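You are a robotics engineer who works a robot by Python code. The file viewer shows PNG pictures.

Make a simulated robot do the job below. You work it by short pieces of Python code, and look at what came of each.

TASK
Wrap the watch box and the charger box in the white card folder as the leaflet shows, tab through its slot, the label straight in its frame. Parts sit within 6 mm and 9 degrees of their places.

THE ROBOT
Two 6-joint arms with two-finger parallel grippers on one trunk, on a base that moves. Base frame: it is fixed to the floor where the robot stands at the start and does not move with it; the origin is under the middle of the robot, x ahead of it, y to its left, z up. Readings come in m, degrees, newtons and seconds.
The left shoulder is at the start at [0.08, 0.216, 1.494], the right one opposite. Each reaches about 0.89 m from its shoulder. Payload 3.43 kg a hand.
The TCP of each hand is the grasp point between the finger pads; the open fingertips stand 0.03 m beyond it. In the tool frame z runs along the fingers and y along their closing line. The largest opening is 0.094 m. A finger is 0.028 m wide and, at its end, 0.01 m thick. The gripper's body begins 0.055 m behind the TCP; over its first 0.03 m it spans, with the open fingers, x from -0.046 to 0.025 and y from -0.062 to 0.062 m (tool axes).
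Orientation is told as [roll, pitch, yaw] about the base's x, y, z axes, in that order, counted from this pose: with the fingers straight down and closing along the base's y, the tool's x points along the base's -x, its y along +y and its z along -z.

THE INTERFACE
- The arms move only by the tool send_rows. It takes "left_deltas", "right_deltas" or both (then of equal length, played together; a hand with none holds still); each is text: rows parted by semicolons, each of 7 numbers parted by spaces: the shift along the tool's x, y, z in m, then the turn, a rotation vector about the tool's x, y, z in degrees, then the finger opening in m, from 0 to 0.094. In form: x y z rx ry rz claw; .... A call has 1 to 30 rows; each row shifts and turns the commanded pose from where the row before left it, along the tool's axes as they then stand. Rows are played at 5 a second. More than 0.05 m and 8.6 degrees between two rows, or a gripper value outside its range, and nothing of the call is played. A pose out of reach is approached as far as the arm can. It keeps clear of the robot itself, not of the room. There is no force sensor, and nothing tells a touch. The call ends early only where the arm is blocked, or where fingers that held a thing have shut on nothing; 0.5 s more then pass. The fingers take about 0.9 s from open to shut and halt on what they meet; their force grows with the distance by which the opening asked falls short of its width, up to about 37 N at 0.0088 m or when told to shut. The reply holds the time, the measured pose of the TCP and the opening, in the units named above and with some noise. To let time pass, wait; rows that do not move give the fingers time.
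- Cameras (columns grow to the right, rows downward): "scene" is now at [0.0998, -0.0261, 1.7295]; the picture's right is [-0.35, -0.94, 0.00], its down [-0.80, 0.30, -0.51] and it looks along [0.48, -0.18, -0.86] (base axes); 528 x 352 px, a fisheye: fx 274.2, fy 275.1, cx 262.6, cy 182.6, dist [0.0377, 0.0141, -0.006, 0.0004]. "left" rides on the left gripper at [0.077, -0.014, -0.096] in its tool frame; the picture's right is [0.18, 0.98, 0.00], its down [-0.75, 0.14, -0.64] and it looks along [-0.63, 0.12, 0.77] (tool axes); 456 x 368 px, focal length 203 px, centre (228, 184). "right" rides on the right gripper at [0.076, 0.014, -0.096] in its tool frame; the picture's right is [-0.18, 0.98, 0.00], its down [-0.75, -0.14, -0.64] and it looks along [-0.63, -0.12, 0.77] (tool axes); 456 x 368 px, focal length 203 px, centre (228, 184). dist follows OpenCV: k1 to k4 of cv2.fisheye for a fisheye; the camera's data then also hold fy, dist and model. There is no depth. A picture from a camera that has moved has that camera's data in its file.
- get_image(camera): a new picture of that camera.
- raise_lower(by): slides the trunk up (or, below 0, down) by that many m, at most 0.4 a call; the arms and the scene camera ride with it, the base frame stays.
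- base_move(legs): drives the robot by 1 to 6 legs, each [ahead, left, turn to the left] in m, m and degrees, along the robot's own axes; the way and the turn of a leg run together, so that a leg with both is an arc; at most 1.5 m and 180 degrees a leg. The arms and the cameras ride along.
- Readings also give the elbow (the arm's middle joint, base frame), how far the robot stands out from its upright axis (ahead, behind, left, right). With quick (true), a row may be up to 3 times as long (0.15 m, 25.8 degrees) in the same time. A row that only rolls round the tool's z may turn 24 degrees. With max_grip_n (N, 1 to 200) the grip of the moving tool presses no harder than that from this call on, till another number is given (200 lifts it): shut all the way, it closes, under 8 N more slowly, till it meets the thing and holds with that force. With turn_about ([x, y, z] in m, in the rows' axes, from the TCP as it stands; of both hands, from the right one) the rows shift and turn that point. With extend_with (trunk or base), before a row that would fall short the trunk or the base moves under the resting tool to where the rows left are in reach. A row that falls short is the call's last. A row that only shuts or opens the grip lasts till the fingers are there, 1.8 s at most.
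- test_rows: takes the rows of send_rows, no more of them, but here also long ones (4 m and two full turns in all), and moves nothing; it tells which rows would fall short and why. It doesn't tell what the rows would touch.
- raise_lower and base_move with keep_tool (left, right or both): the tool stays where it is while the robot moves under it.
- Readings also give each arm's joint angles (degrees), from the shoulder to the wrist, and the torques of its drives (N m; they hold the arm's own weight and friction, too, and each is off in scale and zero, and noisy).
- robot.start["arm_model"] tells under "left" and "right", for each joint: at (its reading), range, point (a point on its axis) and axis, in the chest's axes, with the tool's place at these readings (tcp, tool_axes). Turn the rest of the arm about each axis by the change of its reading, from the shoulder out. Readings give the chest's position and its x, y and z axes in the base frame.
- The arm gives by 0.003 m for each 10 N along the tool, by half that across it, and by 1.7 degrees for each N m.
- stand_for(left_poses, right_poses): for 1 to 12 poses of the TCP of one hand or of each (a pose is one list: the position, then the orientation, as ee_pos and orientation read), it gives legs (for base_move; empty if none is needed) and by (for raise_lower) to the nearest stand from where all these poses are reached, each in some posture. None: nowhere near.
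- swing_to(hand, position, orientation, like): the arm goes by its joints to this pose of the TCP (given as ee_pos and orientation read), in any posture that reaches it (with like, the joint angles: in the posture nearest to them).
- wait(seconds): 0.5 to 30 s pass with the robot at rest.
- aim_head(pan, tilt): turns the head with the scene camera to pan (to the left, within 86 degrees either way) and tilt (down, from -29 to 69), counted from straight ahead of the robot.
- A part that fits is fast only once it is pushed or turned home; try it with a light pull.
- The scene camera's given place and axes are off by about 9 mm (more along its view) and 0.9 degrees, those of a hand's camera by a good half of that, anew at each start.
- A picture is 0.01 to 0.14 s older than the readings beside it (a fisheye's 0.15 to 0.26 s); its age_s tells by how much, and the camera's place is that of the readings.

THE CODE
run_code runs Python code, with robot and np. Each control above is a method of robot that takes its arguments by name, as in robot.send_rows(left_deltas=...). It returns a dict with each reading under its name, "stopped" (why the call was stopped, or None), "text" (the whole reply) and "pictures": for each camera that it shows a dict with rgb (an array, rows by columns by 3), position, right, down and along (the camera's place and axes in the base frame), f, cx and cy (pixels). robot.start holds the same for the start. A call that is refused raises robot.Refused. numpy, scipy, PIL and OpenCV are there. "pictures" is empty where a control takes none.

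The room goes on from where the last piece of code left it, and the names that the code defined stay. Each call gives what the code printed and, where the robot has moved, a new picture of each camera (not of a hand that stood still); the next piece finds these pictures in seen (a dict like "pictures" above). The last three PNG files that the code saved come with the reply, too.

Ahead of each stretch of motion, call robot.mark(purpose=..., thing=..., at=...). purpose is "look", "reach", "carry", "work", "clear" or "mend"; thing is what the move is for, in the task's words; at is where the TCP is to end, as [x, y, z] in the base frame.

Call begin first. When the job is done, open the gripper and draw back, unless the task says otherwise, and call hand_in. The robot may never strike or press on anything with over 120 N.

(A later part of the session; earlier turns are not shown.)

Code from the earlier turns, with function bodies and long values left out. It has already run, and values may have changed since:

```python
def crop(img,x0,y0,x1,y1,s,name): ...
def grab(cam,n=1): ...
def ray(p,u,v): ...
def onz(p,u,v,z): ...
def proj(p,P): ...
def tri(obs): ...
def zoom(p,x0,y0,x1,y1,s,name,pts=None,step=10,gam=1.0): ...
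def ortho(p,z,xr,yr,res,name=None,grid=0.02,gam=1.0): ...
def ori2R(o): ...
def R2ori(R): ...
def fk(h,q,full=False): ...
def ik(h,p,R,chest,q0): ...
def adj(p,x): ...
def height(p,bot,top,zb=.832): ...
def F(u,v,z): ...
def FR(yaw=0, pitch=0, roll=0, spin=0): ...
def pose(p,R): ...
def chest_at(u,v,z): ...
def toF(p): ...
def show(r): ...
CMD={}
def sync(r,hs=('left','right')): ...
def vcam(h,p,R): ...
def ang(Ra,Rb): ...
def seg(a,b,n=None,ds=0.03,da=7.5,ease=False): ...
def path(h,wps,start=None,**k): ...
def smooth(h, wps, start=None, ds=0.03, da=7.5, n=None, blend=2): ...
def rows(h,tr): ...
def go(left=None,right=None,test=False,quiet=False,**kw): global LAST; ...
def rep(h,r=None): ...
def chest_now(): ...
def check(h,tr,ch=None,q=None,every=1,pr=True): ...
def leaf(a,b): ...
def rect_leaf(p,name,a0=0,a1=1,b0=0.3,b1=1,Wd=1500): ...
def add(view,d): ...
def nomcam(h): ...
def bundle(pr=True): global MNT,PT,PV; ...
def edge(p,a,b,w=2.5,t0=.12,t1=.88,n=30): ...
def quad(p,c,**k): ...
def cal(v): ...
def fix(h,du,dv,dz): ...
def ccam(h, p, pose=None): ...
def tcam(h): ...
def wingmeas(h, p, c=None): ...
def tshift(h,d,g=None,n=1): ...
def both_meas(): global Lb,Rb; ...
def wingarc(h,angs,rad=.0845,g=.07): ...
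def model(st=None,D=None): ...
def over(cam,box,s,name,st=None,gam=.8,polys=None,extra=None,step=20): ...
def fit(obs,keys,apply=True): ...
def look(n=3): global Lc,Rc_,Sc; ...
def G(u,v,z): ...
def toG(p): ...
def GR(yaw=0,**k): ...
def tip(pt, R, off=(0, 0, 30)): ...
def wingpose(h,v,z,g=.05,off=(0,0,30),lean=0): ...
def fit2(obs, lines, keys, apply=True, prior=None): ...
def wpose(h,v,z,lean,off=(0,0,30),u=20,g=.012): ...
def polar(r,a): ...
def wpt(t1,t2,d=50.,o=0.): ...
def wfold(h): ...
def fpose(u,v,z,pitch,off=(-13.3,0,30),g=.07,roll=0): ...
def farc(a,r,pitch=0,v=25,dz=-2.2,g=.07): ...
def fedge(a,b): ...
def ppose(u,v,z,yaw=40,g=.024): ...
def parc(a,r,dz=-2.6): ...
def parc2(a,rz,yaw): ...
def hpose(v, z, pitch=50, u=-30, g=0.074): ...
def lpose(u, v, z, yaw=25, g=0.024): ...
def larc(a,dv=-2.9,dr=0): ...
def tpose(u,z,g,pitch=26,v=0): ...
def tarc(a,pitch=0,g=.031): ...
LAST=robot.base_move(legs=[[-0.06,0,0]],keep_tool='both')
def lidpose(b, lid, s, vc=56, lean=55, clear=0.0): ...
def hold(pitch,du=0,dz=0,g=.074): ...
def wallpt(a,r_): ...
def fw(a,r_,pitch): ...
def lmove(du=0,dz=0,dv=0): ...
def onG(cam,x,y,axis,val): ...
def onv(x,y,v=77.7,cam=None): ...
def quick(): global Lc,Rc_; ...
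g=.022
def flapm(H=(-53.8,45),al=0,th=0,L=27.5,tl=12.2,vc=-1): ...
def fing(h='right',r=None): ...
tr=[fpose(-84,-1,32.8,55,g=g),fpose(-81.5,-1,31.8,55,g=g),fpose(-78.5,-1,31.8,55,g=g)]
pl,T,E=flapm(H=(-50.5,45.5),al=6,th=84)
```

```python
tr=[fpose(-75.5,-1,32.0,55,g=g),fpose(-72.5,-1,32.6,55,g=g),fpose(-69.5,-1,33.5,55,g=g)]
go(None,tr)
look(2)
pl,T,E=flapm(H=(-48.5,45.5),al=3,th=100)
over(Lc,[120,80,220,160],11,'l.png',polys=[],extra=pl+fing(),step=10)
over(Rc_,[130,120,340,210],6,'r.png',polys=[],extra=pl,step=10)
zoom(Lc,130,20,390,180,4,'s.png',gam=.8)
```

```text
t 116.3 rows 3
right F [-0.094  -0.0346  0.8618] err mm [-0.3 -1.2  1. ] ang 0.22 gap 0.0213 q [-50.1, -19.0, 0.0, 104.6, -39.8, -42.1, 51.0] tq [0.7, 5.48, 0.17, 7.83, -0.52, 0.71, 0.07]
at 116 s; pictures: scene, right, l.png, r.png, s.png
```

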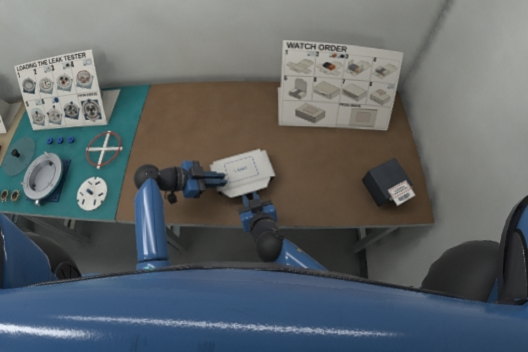

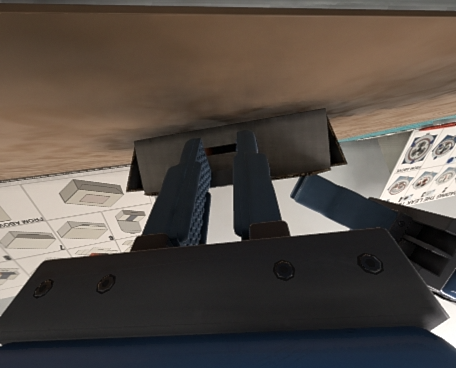

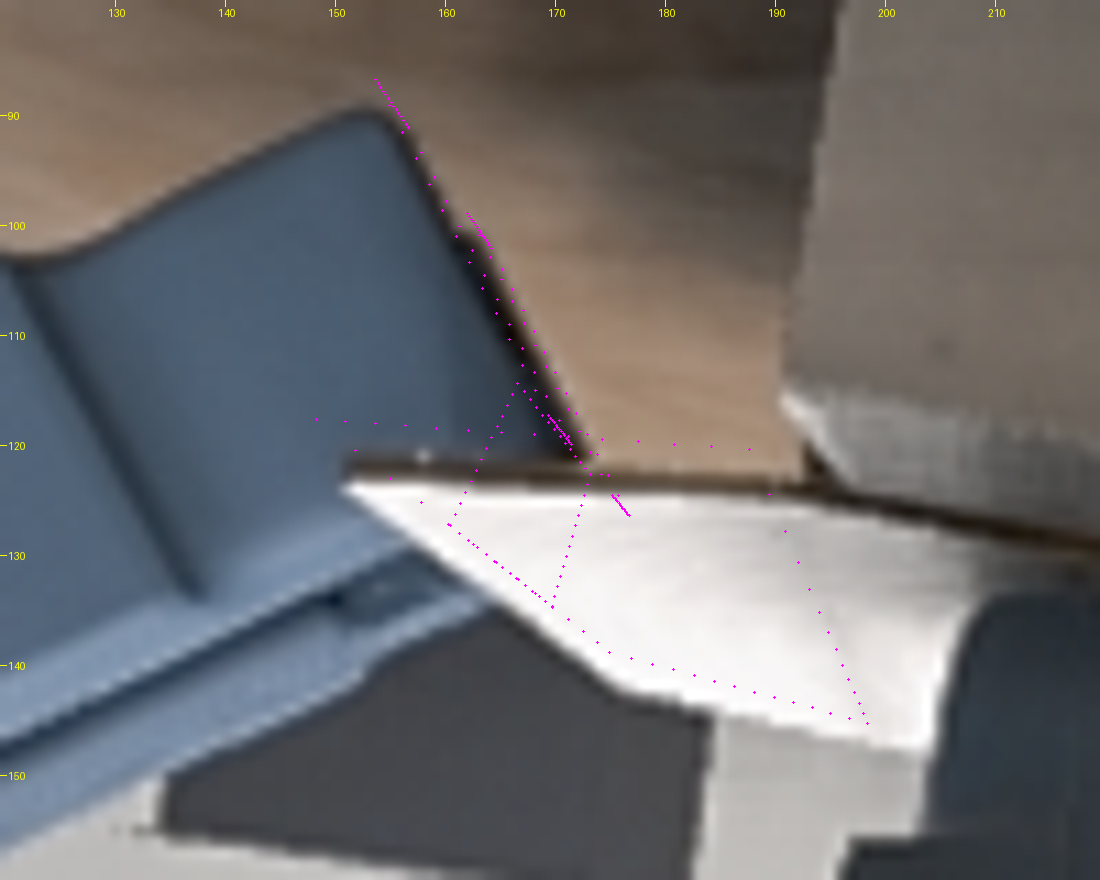

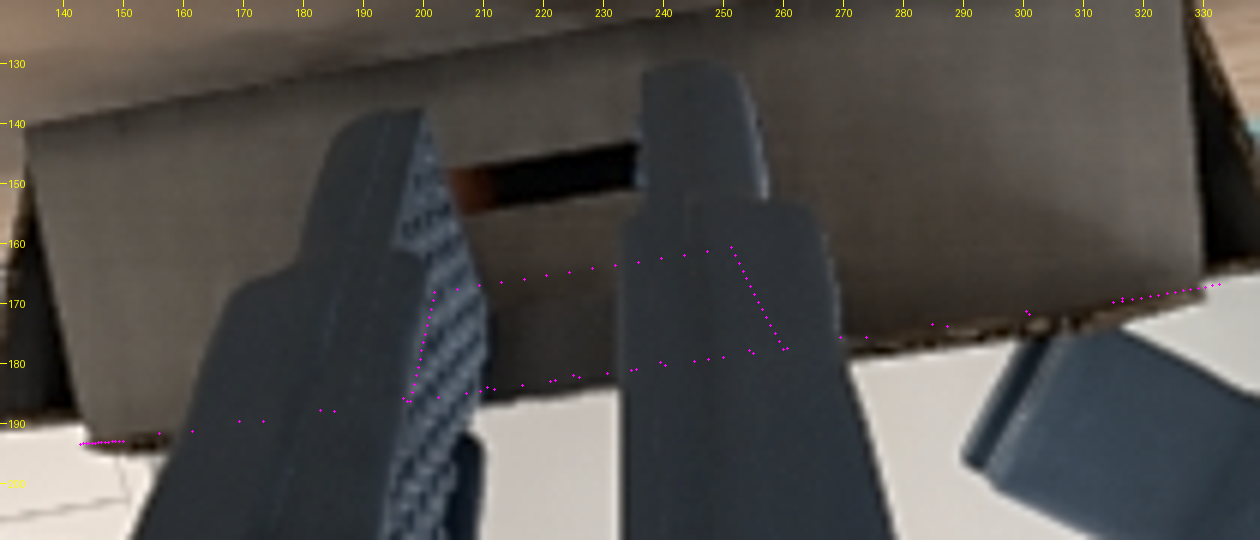

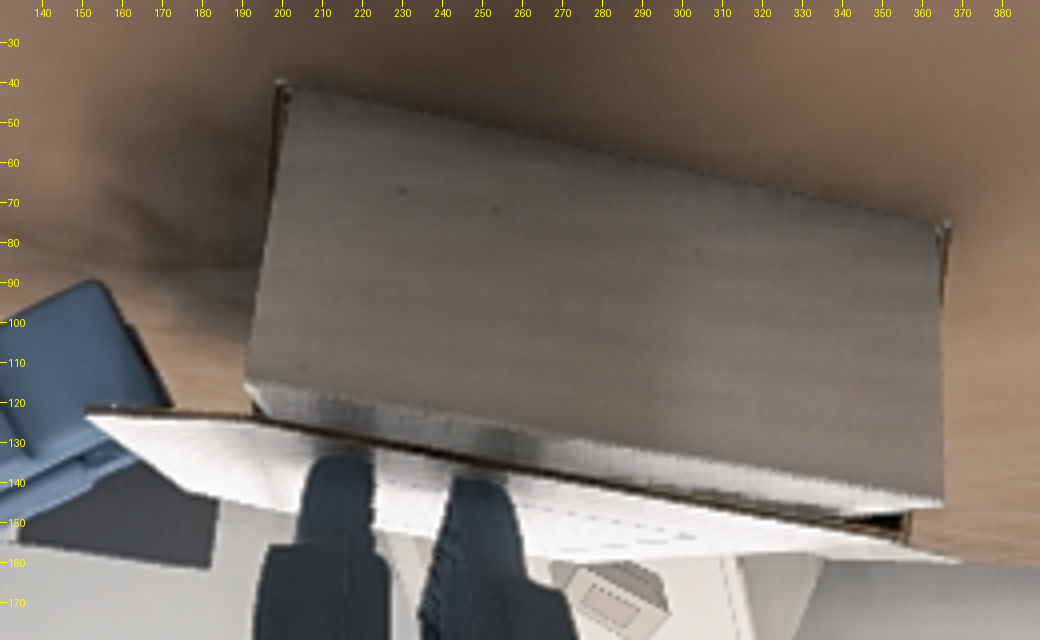

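```python
tr=[fpose(-68.3,-1,36.5,57,g=g),fpose(-67.2,-1,40,59.5,g=g),fpose(-66.5,-1,43.3,62,g=g)]
go(None,tr)
look(2)
pl,T,E=flapm(H=(-48.5,45.5),al=-13,th=163)
over(Lc,[120,80,220,160],11,'l.png',polys=[],extra=pl+fing(),step=10)
over(Rc_,[120,120,350,220],6,'r.png',polys=[],extra=pl,step=10,gam=.55)
```

```text
t 117.4 rows 3
right F [-0.092  -0.0345  0.867 ] err mm [-0.5 -1.9  0.4] ang 0.16 gap 0.0212 q [-51.5, -19.7, 0.0, 102.2, -52.7, -37.1, 63.1] tq [1.29, 4.78, 0.26, 8.43, -0.8, 0.6, 0.07]
at 118 s; pictures: scene, right, l.png, r.png
```

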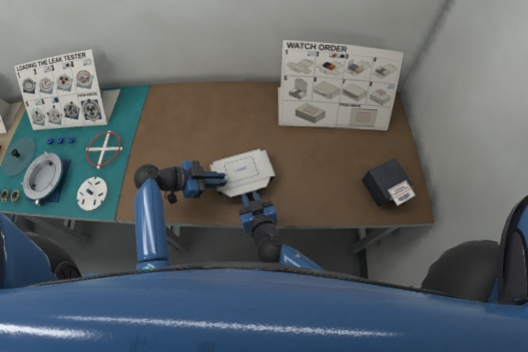

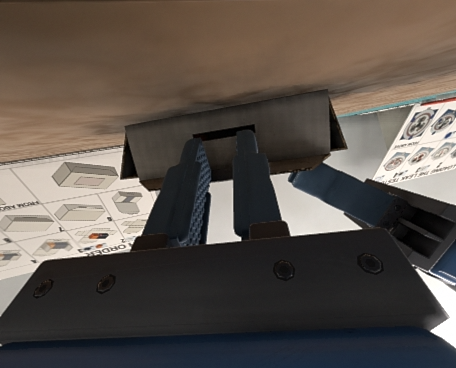

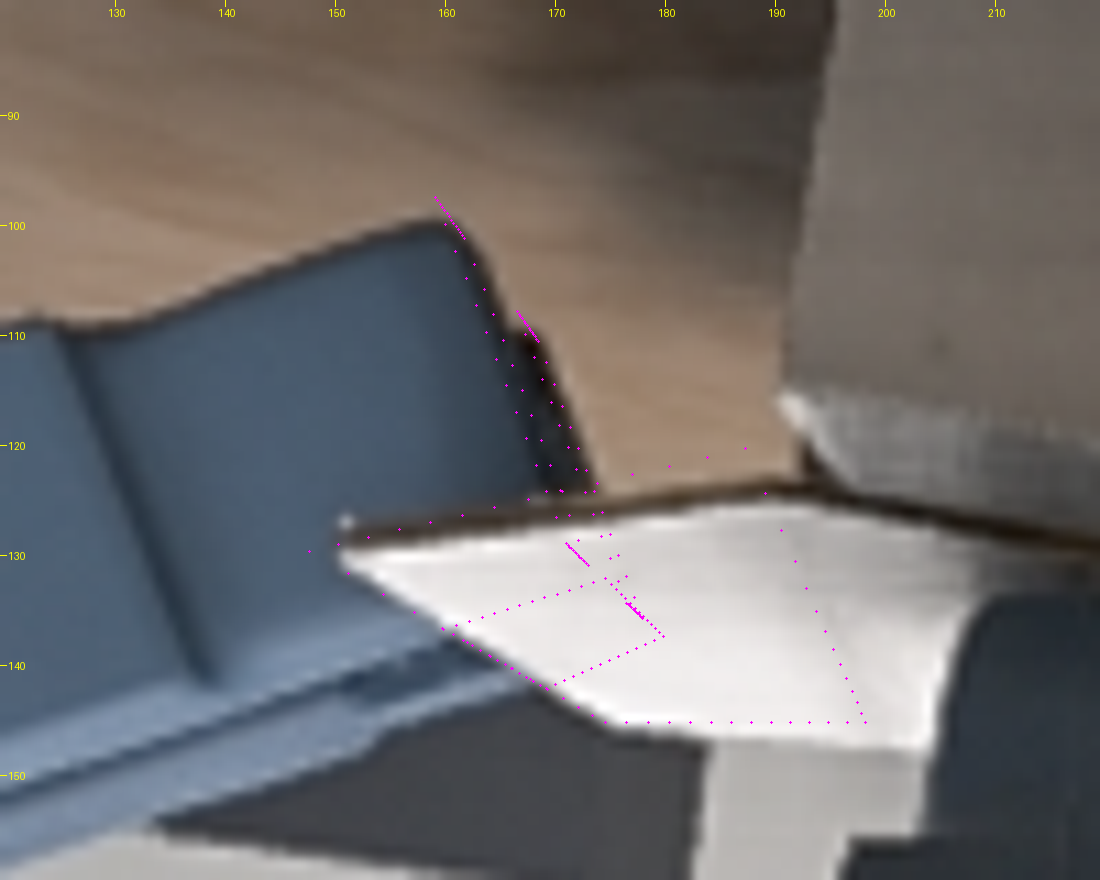

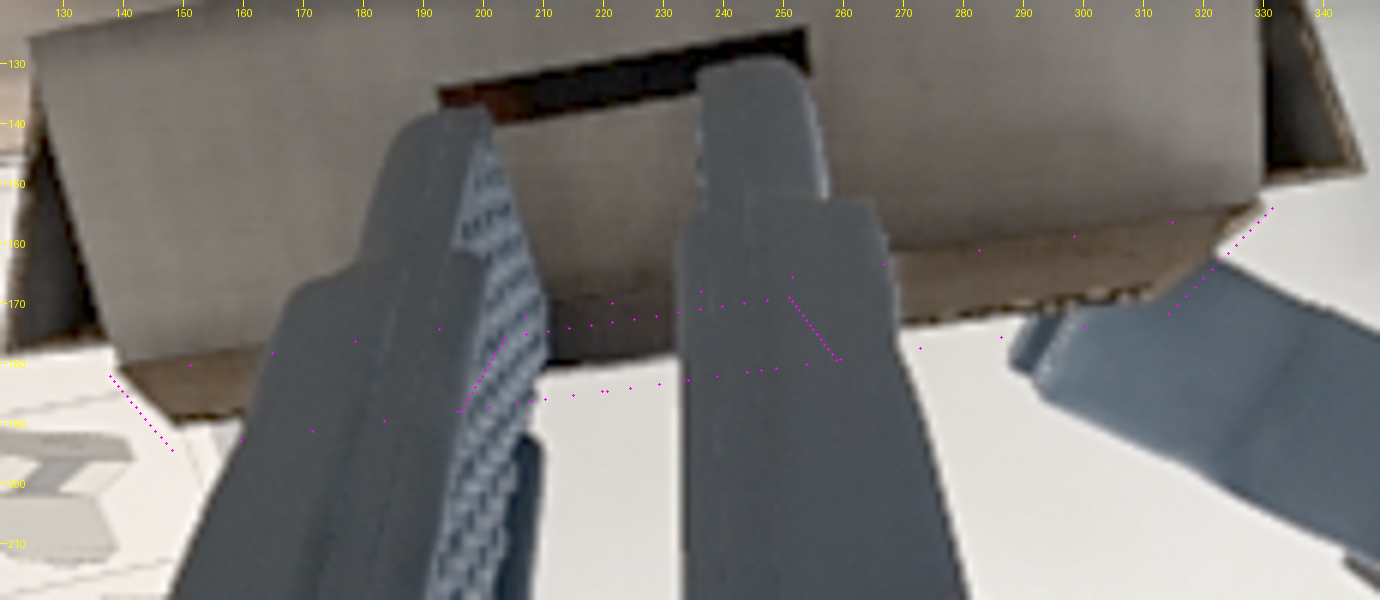

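```python
tr=[fpose(-66.5,-1,44.6,62,g=g)]*9+[fpose(-68,-1,40,60,g=g),fpose(-72,-1,34,57,g=g),fpose(-80,-1,32,55,g=g),fpose(-89,-1,36,53,g=g),fpose(-92,-1,44,51,g=g),fpose(-90,-1,51,50,g=g)]
go(None,tr)
look(2)
pl,T,E=flapm(H=(-48.5,45.5),al=0,th=75)
over(Lc,[120,80,220,160],11,'l.png',polys=[],extra=pl+fing(),step=10)
over(Rc_,[120,90,350,200],6,'r.png',polys=[],extra=pl,step=10,gam=.7)
```

```text
t 121.5 rows 15
right F [-0.1122 -0.0415  0.8819] err mm [ 0.3 -1.9  0.8] ang 0.24 gap 0.0213 q [-51.1, -20.8, 0.0, 112.0, -32.3, -50.7, 44.2] tq [0.77, 3.41, 0.53, 6.78, -0.33, 0.62, 0.04]
at 122 s; pictures: scene, right, l.png, r.png
```

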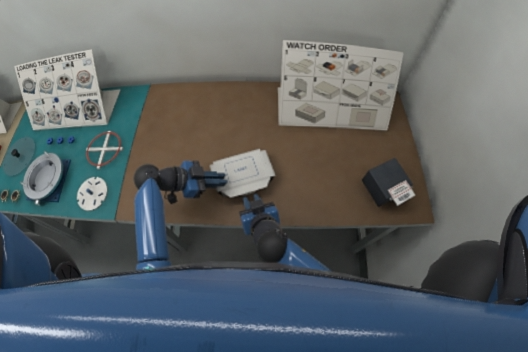

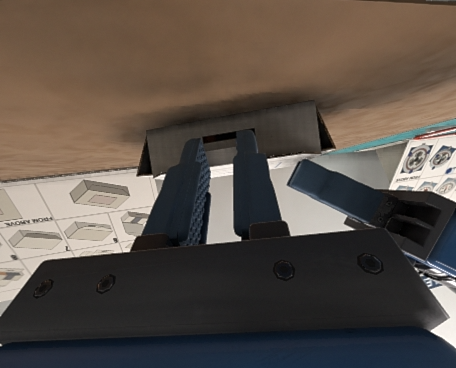

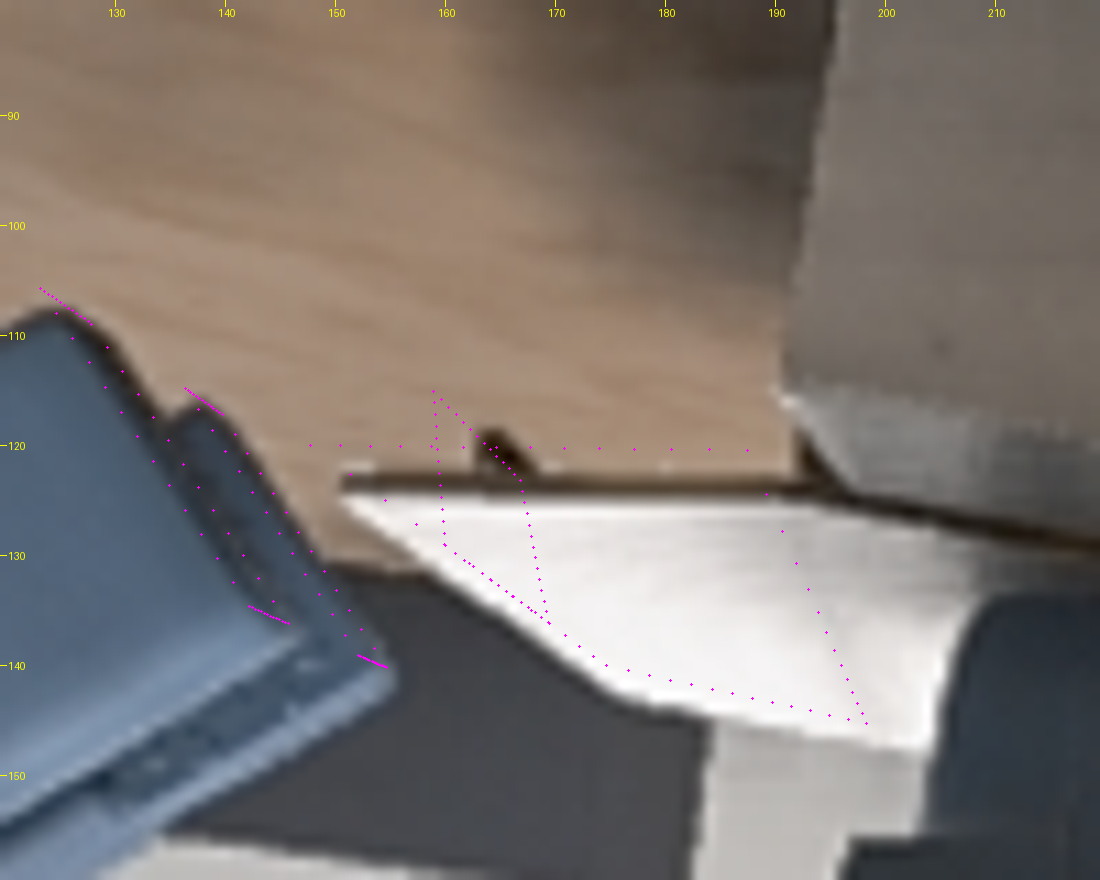

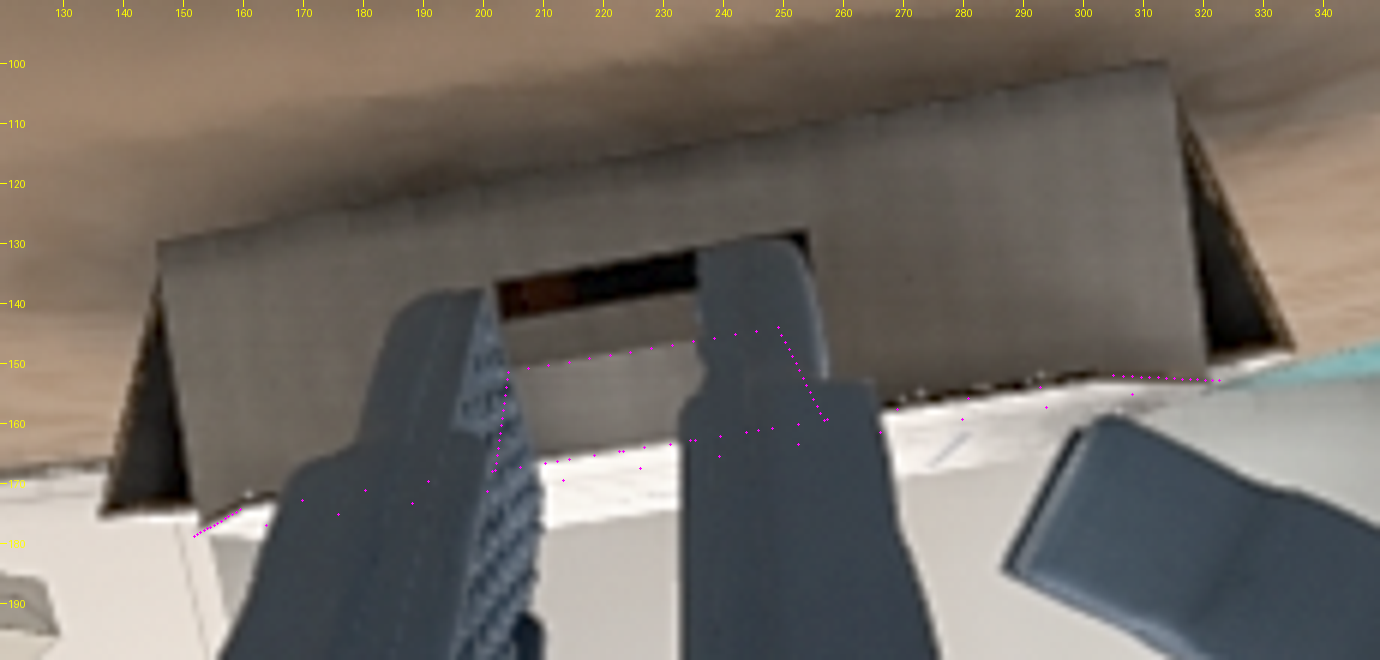

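```python
print('T',onv(150.5,123.4,55.5),onv(176,143,-57.5),'E',onv(163.9,118.5,16.2),'H',onv(190,123.8,76.7))
print('R T',onG(Rc_,302,151.5,1,55.5),onG(Rc_,160,172.5,1,-57.5),onG(Rc_,221,164.5,0,-77),'E',onG(Rc_,221,148.3,0,-76))
print('slot',[onG(Rc_,x,y,0,-48).round(1) for x,y in((202,136.5),(254,127.7),(202.5,143),(230,138.6),(230,131.7))],'bot',onG(Rc_,145.5,129.5,0,-49),onG(Rc_,314.5,99,0,-49))
zoom(Lc,140,105,200,135,18,'l.png',gam=.8,step=5)
```

```text
T [-74.1  47.4] [-74.   48.7] E [-74.8  35.8] H [-46.9  47.1]
R T [-67.3505  55.5     43.685 ] [-74.8658 -57.5     43.8218] [-77.      -7.0801  45.1662] E [-76.      -5.4914  32.7378]
slot [array([-48. , -25.3,  13.8]), array([-48. ,  22.5,  14. ]), array([-48. , -25.6,  19.8]), array([-48. ,   0. ,  20.1]), array([-48. ,   0.9,  13.9])] bot [-49.     -78.203   -1.6432] [-49.      76.2057  -0.9917]
at 122 s; pictures: l.png
```

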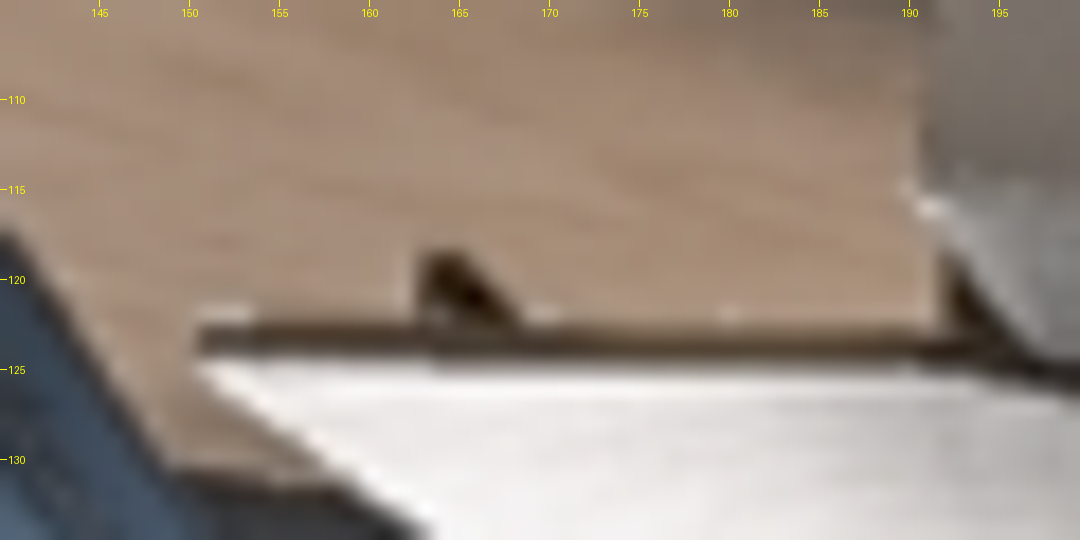

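```python
def fl(al,s,pitch,H=(-49,45.3),L=28,t=1.1):
    # -x fingertip edge so that the face (or edge) bears on the flap; s = how far below the edge the flap's end lies
    a=np.radians(al);d=np.array([-np.cos(a),-np.sin(a)]);p=np.radians(pitch)
    if al<pitch:
        nf=np.array([-np.sin(p),np.cos(p)]);e=np.array(H)+L*d+t*nf+s*np.array([np.cos(p),np.sin(p)])
    else:
        e=np.array(H)+(L-s)*d+t*np.array([-np.sin(a),np.cos(a)])
    return e
pts=[(-83,54,46),(-74,55,43)]+[(*fl(al,s,p),p) for al,s,p in((-4,10,42),(8,9,42),(20,7.5,42),(32,6,43),(43,4.5,44),(52,4,45))]
print(np.round(pts,1))
tr=[fpose(u,-0.5,z,p,g=g) for u,z,p in pts]
check('right',tr)
robot.mark(purpose='work',thing='lid flap of the white card folder',at=[float(x) for x in fpose(-52,-1,24,45,g=g)[0]])
go(None,tr)
look(2)
pl,T,E=flapm(H=(-47.5,47),al=50,th=86,L=28)
over(Lc,[130,60,230,140],11,'l.png',polys=[],extra=pl+fing(),step=10)
pl,T,E=flapm(H=(-49,45.3),al=50,th=86,L=28)
over(Rc_,[120,90,350,200],6,'r.png',polys=[],extra=pl,step=10,gam=.7)
```

```text
[[-83.   54.   46. ]
 [-74.   55.   43. ]
 [-70.2  54.8  42. ]
 [-70.8  48.2  42. ]
 [-70.5  41.6  42. ]
 [-69.1  35.4  43. ]
 [-67.   30.1  44. ]
 [-64.6  27.1  45. ]]
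right n 8 maxerr 0.0 at 0 min [-49. -18.   0. 106. -26. -61.  32.] max [-47. -15.   0. 113. -21. -53.  38.] step 4.0
t 123.6 rows 8
right F [-0.0879 -0.0305  0.8613] err mm [-0.   0.4  1.4] ang 0.45 gap 0.0212 q [-46.8, -15.3, 0.0, 106.7, -25.3, -52.6, 36.7] tq [0.76, 3.14, 0.2, 5.77, 0.08, -0.08, -0.06]
at 124 s; pictures: scene, right, l.png, r.png
```

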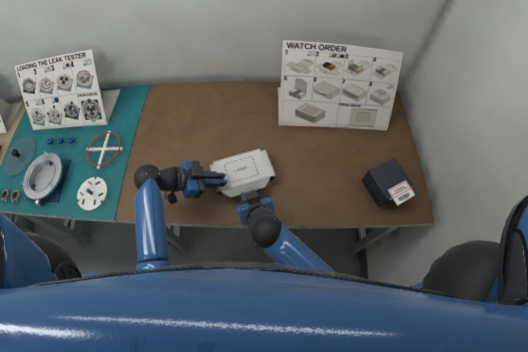

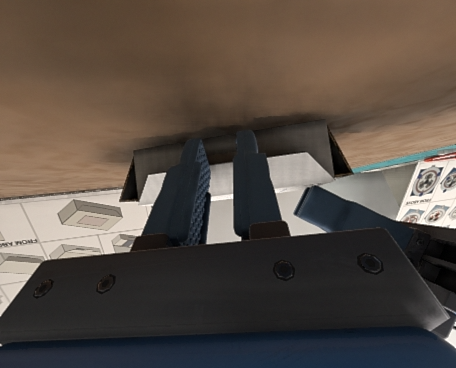

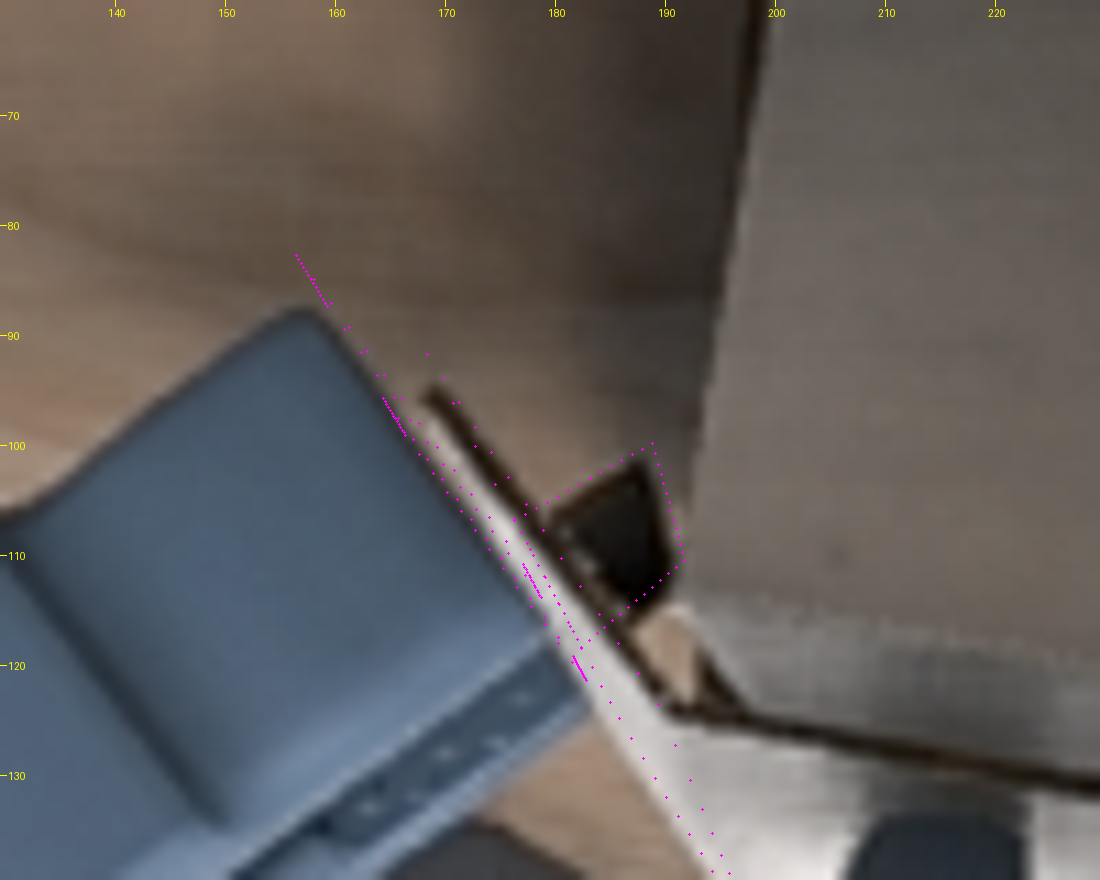

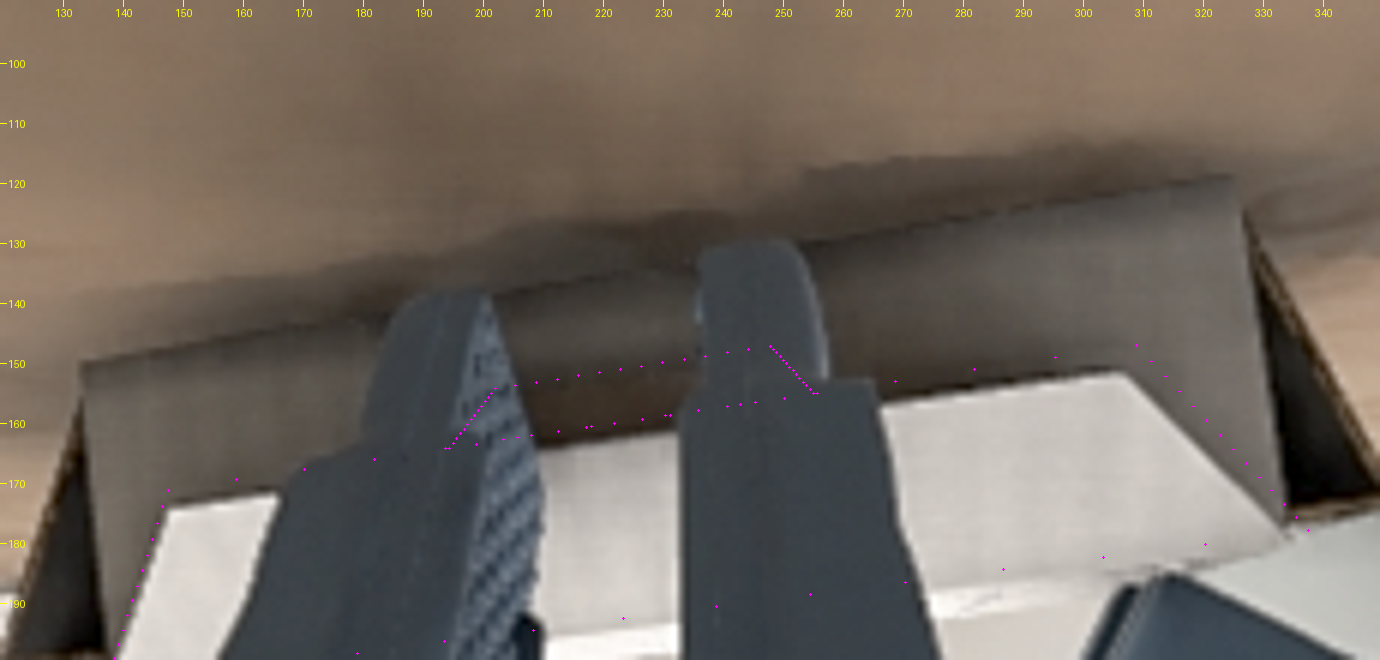

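```python
Tn,En,Hn=onv(168.5,95,55.5),onv(187.7,101.6,16.2),onv(191,124,76.7)
print(Tn,En,Hn,np.linalg.norm(Tn-Hn),np.linalg.norm(En-Hn),np.linalg.norm(En-Tn))
robot.mark(purpose='work',thing='lid of the white card folder, to line the tab up with its slot',at=[float(x) for x in lmove(1.5,-3.5)[0]])
go([lmove(1.5,-10),lmove(1.5,-7),lmove(1.5,-5),lmove(1.5,-3.5)],[fpose(-64.3,-0.8,27.1,45,g=g),fpose(-64,-1,27.2,45,g=g),fpose(-64,-1,27.6,45,g=g),fpose(-64,-1,28,45,g=g)])
look(2)
over(Lc,[130,20,240,140],9,'l.png',polys=[],extra=fing(),step=10)
zoom(Rc_,110,100,360,210,5,'r.png',gam=.6)
```

```text
[-65.2  27.6] [-57.5  18.7] [-46.6  47.1] 26.94828380435385 30.41989480586677 11.768602295939823
t 124.7 rows 4
left F [-0.0439  0.0692  0.8985] err mm [0.4 0.  0.9] ang 0.27 gap 0.0114 q [11.7, -7.1, 0.0, 101.2, 54.7, -87.0, -82.9] tq [0.57, 6.99, -0.23, 8.25, 1.08, 0.08, 0.1]
right F [-0.0867 -0.0312  0.8609] err mm [ 0.4 -0.1  0.1] ang 0.23 gap 0.0216 q [-46.6, -15.3, 0.0, 106.8, -24.9, -52.7, 36.2] tq [1.18, 5.06, 0.17, 5.95, -0.4, 0.21, 0.08]
at 125 s; pictures: scene, l.png, r.png
```

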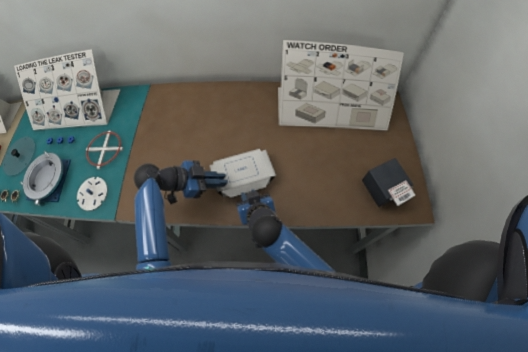

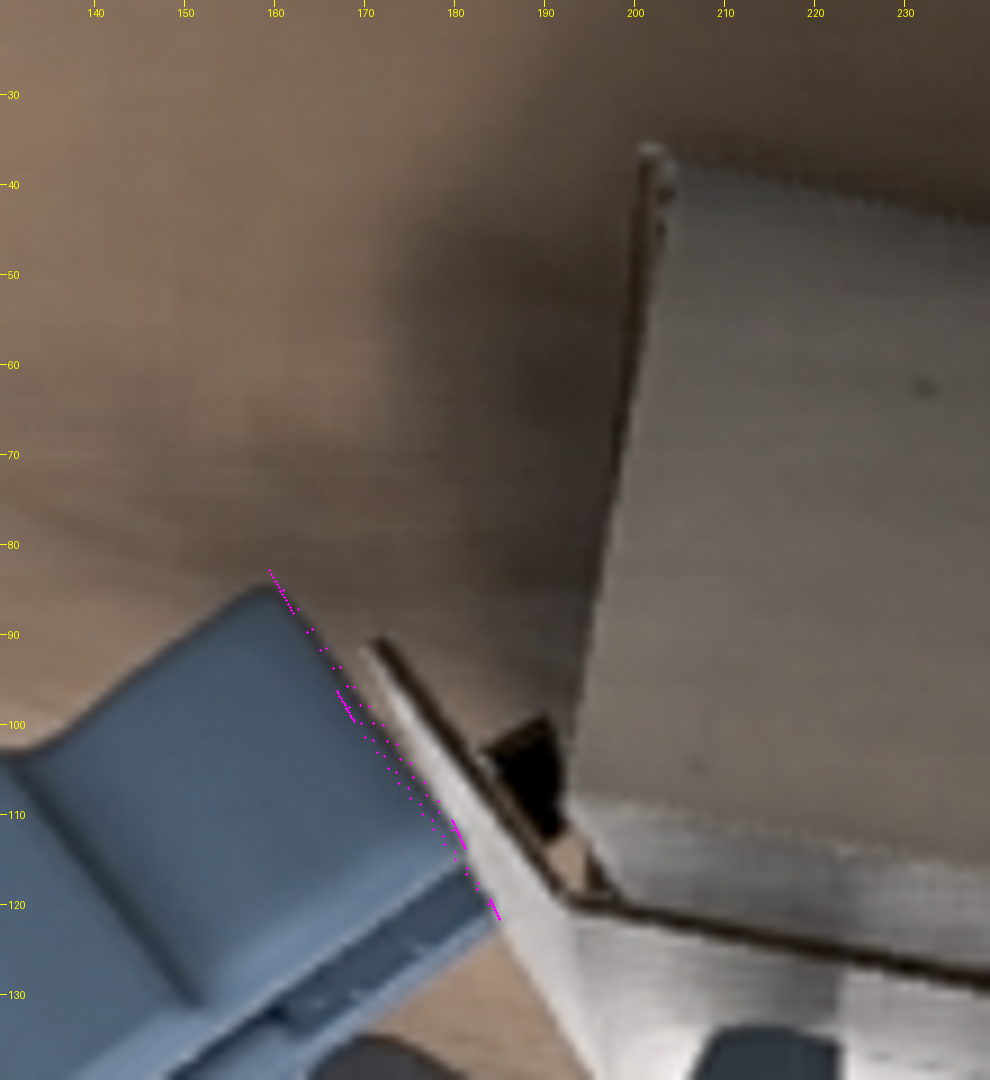

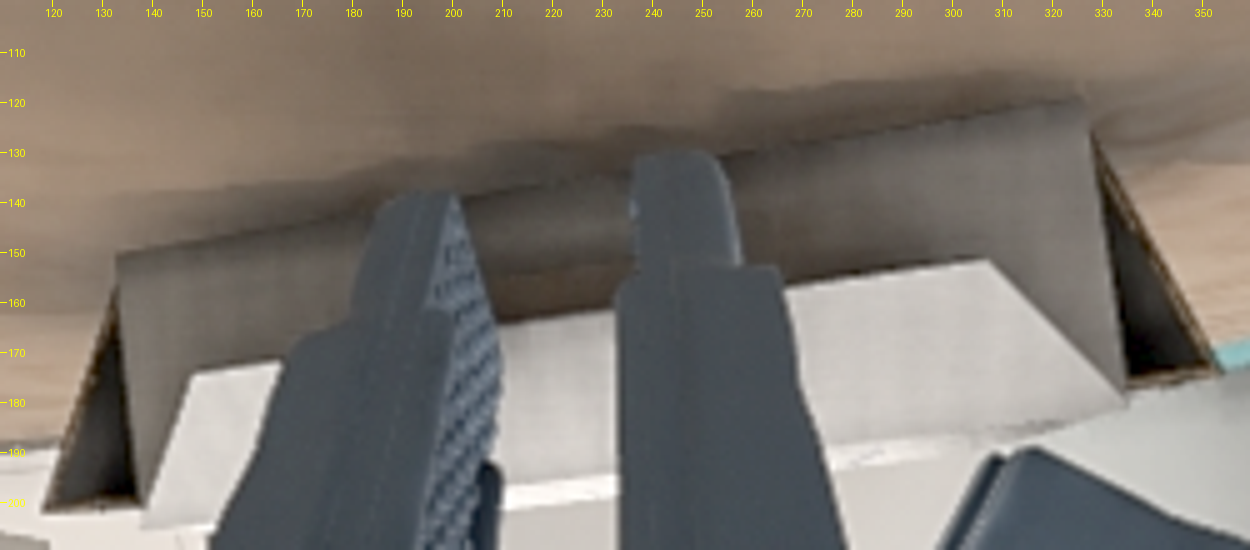

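```python
print('T',onv(171.3,90.8,55.5),'E',onv(189.8,99.2,16.2),'H',onv(192.7,119.8,76.7),'base',onv(201.5,36,76.7))
print([toG(x).round(1) for f in fing('left') for x in f])
rr={'left_ee_pos':[0.5607, 0.1294, 0.8956],'left_orientation':[0.8, -56.0, -59.5],'left_finger_gap':.0114}
print([toG(x).round(1) for f in fing('left',rr) for x in f])
print(toG(CMD['left'][0]+CMD['left'][1]@np.array([.0133,0,.03])))
over(Lc,[150,20,400,180],5,'l.png',polys=[],extra=fing('left'),step=10)
```

```text
T [-65.   25.2] E [-57.3  16.5] H [-47.   45.4] base [-48.4   0.1]
[array([-16.3,  48.3,  71.3]), array([-6.3, 48.2, 71.3]), array([-6.2, 63.4, 49.5]), array([-16.2,  63.4,  49.5]), array([-27.7,  48.3,  71.3]), array([-37.7,  48.3,  71.3]), array([-37.6,  63.5,  49.4]), array([-27.6,  63.5,  49.4])]
[array([-16.6,  49.7,  68.9]), array([-6.6, 49.7, 69. ]), array([-6.3, 64.5, 46.9]), array([-16.3,  64.6,  46.8]), array([-28. ,  49.8,  68.8]), array([-38. ,  49.8,  68.7]), array([-37.7,  64.7,  46.7]), array([-27.7,  64.6,  46.8])]
[-22.3132  63.6286  48.4487]
at 125 s; pictures: l.png
```

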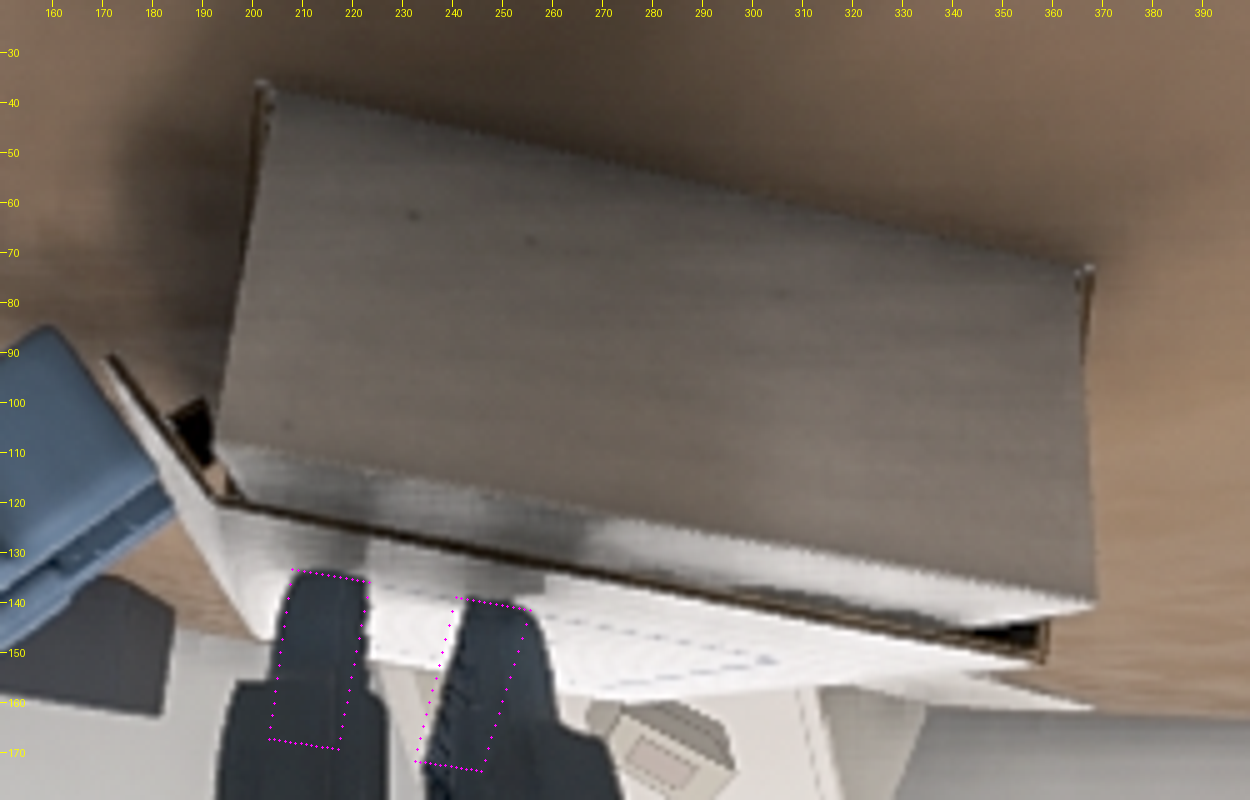

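```python
print('back top',onv(358.6,151.3,76.7),onv(367.5,161,-78.7))
def lspan(u,z,v=28,rho=5,g=.094):
    # u: rear pad's place, z: height of the front finger's lowest corner
    R=GR(spin=-90,roll=-55,pitch=-rho)
    sy=np.sign((toG(G(0,0,0)+R@np.array([0,.001,0])))[0])
    p=tip(G(u-g*1000*np.cos(np.radians(rho)),v,z),R,(13.3,-sy*g*500,30));return (p,R,g)
L1=smooth('left',[lmove(3,1)[:2]+(.094,),lspan(66,53,rho=0)],n=7,blend=.5)
L1=[(p,R,.094) for p,R,_ in L1]
L2=[lspan(66,51.5,rho=2),lspan(65.5,49.8,rho=4.2),lspan(64,49.2,rho=5)]
for p,R,gg in L1+L2: print([toG(p+R@np.array([.0133,s*.047,.03])).round(1) for s in(1,-1)],toG(p+R@np.array([.077,-.014,-.096])).round(0))
Rr=[fpose(-64+.08*i,-1,28-.12*i,p,g=g) for i,p in enumerate(np.linspace(45,15,11)[1:])]
check('left',L1+L2);check('right',Rr)
go(L1+L2,Rr,test=True)
```

```text
back top [56.7 46.7] [194.5  27.6]
[array([26.8, 62.7, 51.7]), array([-67.2,  62.7,  51.7])] [-34. 202.  72.]
[array([33.5, 57.1, 53. ]), array([-60.5,  57.1,  53. ])] [-28. 197.  73.]
[array([40.7, 50.6, 53. ]), array([-53.3,  50.6,  53. ])] [-20. 190.  73.]
[array([47.9, 44.2, 53. ]), array([-46.1,  44.2,  53. ])] [-13. 184.  73.]
[array([55.2, 37.7, 53. ]), array([-38.8,  37.7,  53. ])] [ -6. 177.  73.]
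[array([62.4, 31.2, 53. ]), array([-31.6,  31.2,  53. ])] [  1. 171.  73.]
[array([66., 28., 53.]), array([-28.,  28.,  53.])] [  5. 168.  73.]
[array([66. , 28. , 48.2]), array([-27.9,  28. ,  51.5])] [  6. 168.  70.]
[array([65.5, 28. , 42.9]), array([-28.2,  28. ,  49.8])] [  6. 168.  67.]
[array([64., 28., 41.]), array([-29.6,  28. ,  49.2])] [  5. 168.  66.]
left n 10 maxerr 0.0 at 0 min [  7.  -7.   0.  91.  54. -87. -82.] max [ 11.   2.   0. 101.  55. -83. -77.] step 2.0
right n 10 maxerr 0.0 at 9 min [-46. -14.   0. 104. -21. -90.  20.] max [-39.  -0.   0. 108.  -5. -57.  33.] step 4.0
every row is in reach
at 125 s; pictures: scene
```

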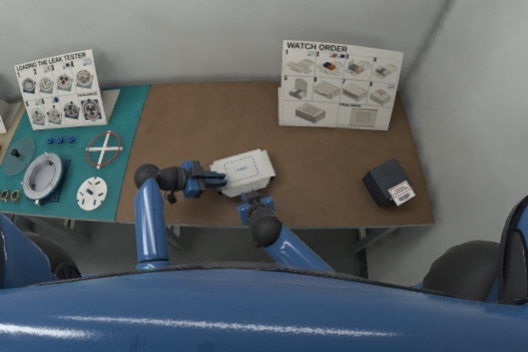

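```python
L1=smooth('left',[lmove(3,1)[:2]+(.094,),lspan(64,53,rho=0)],n=7,blend=.5)
L1=[(p,R,.094) for p,R,_ in L1]
L2=[lspan(64,52.5,rho=1),lspan(64,51,rho=2.7),lspan(63,49.7,rho=4.3),lspan(61.5,49.2,rho=5)]
Rr=[fpose(-64+.1*i,-1,28-.15*i,p,g=g) for i,p in enumerate(np.linspace(45,18,12)[1:])]
robot.mark(purpose='reach',thing='back wall and lid of the white card folder, to steady it',at=[float(x) for x in L2[-1][0]])
go(L1+L2,Rr,max_grip_n=40)
look(2)
over(Lc,[90,20,340,180],5,'l.png',polys=[],extra=fing('left')+fing(),step=10)
zoom(Rc_,110,90,360,240,5,'r.png',gam=.7)
print([toG(x).round(1) for f in fing('left') for x in f])
```

```text
t 127.3 rows 11
left F [0.0056 0.048  0.8969] err mm [1.2 0.1 2.8] ang 0.3 gap 0.0938 q [7.1, 1.6, 0.0, 91.5, 54.7, -85.5, -77.0] tq [-0.06, 9.66, -0.34, 7.86, 1.07, 0.05, 0.12]
right F [-0.0776 -0.028   0.8732] err mm [0.2 0.  1.3] ang 0.36 gap 0.0214 q [-39.4, -1.8, 0.0, 105.2, -6.4, -86.9, 20.2] tq [0.95, 9.84, 0.56, 6.16, -0.19, 0.46, 0.06]
[array([64.3, 12.3, 65.7]), array([74.3, 12.2, 64.8]), array([72.5, 27.5, 43.1]), array([62.6, 27.5, 43.9]), array([-29.1,  12.7,  73.7]), array([-39.1,  12.7,  74.5]), array([-40.9,  28. ,  52.8]), array([-30.9,  27.9,  51.9])]
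at 127 s; pictures: scene, right, left, l.png, r.png
```

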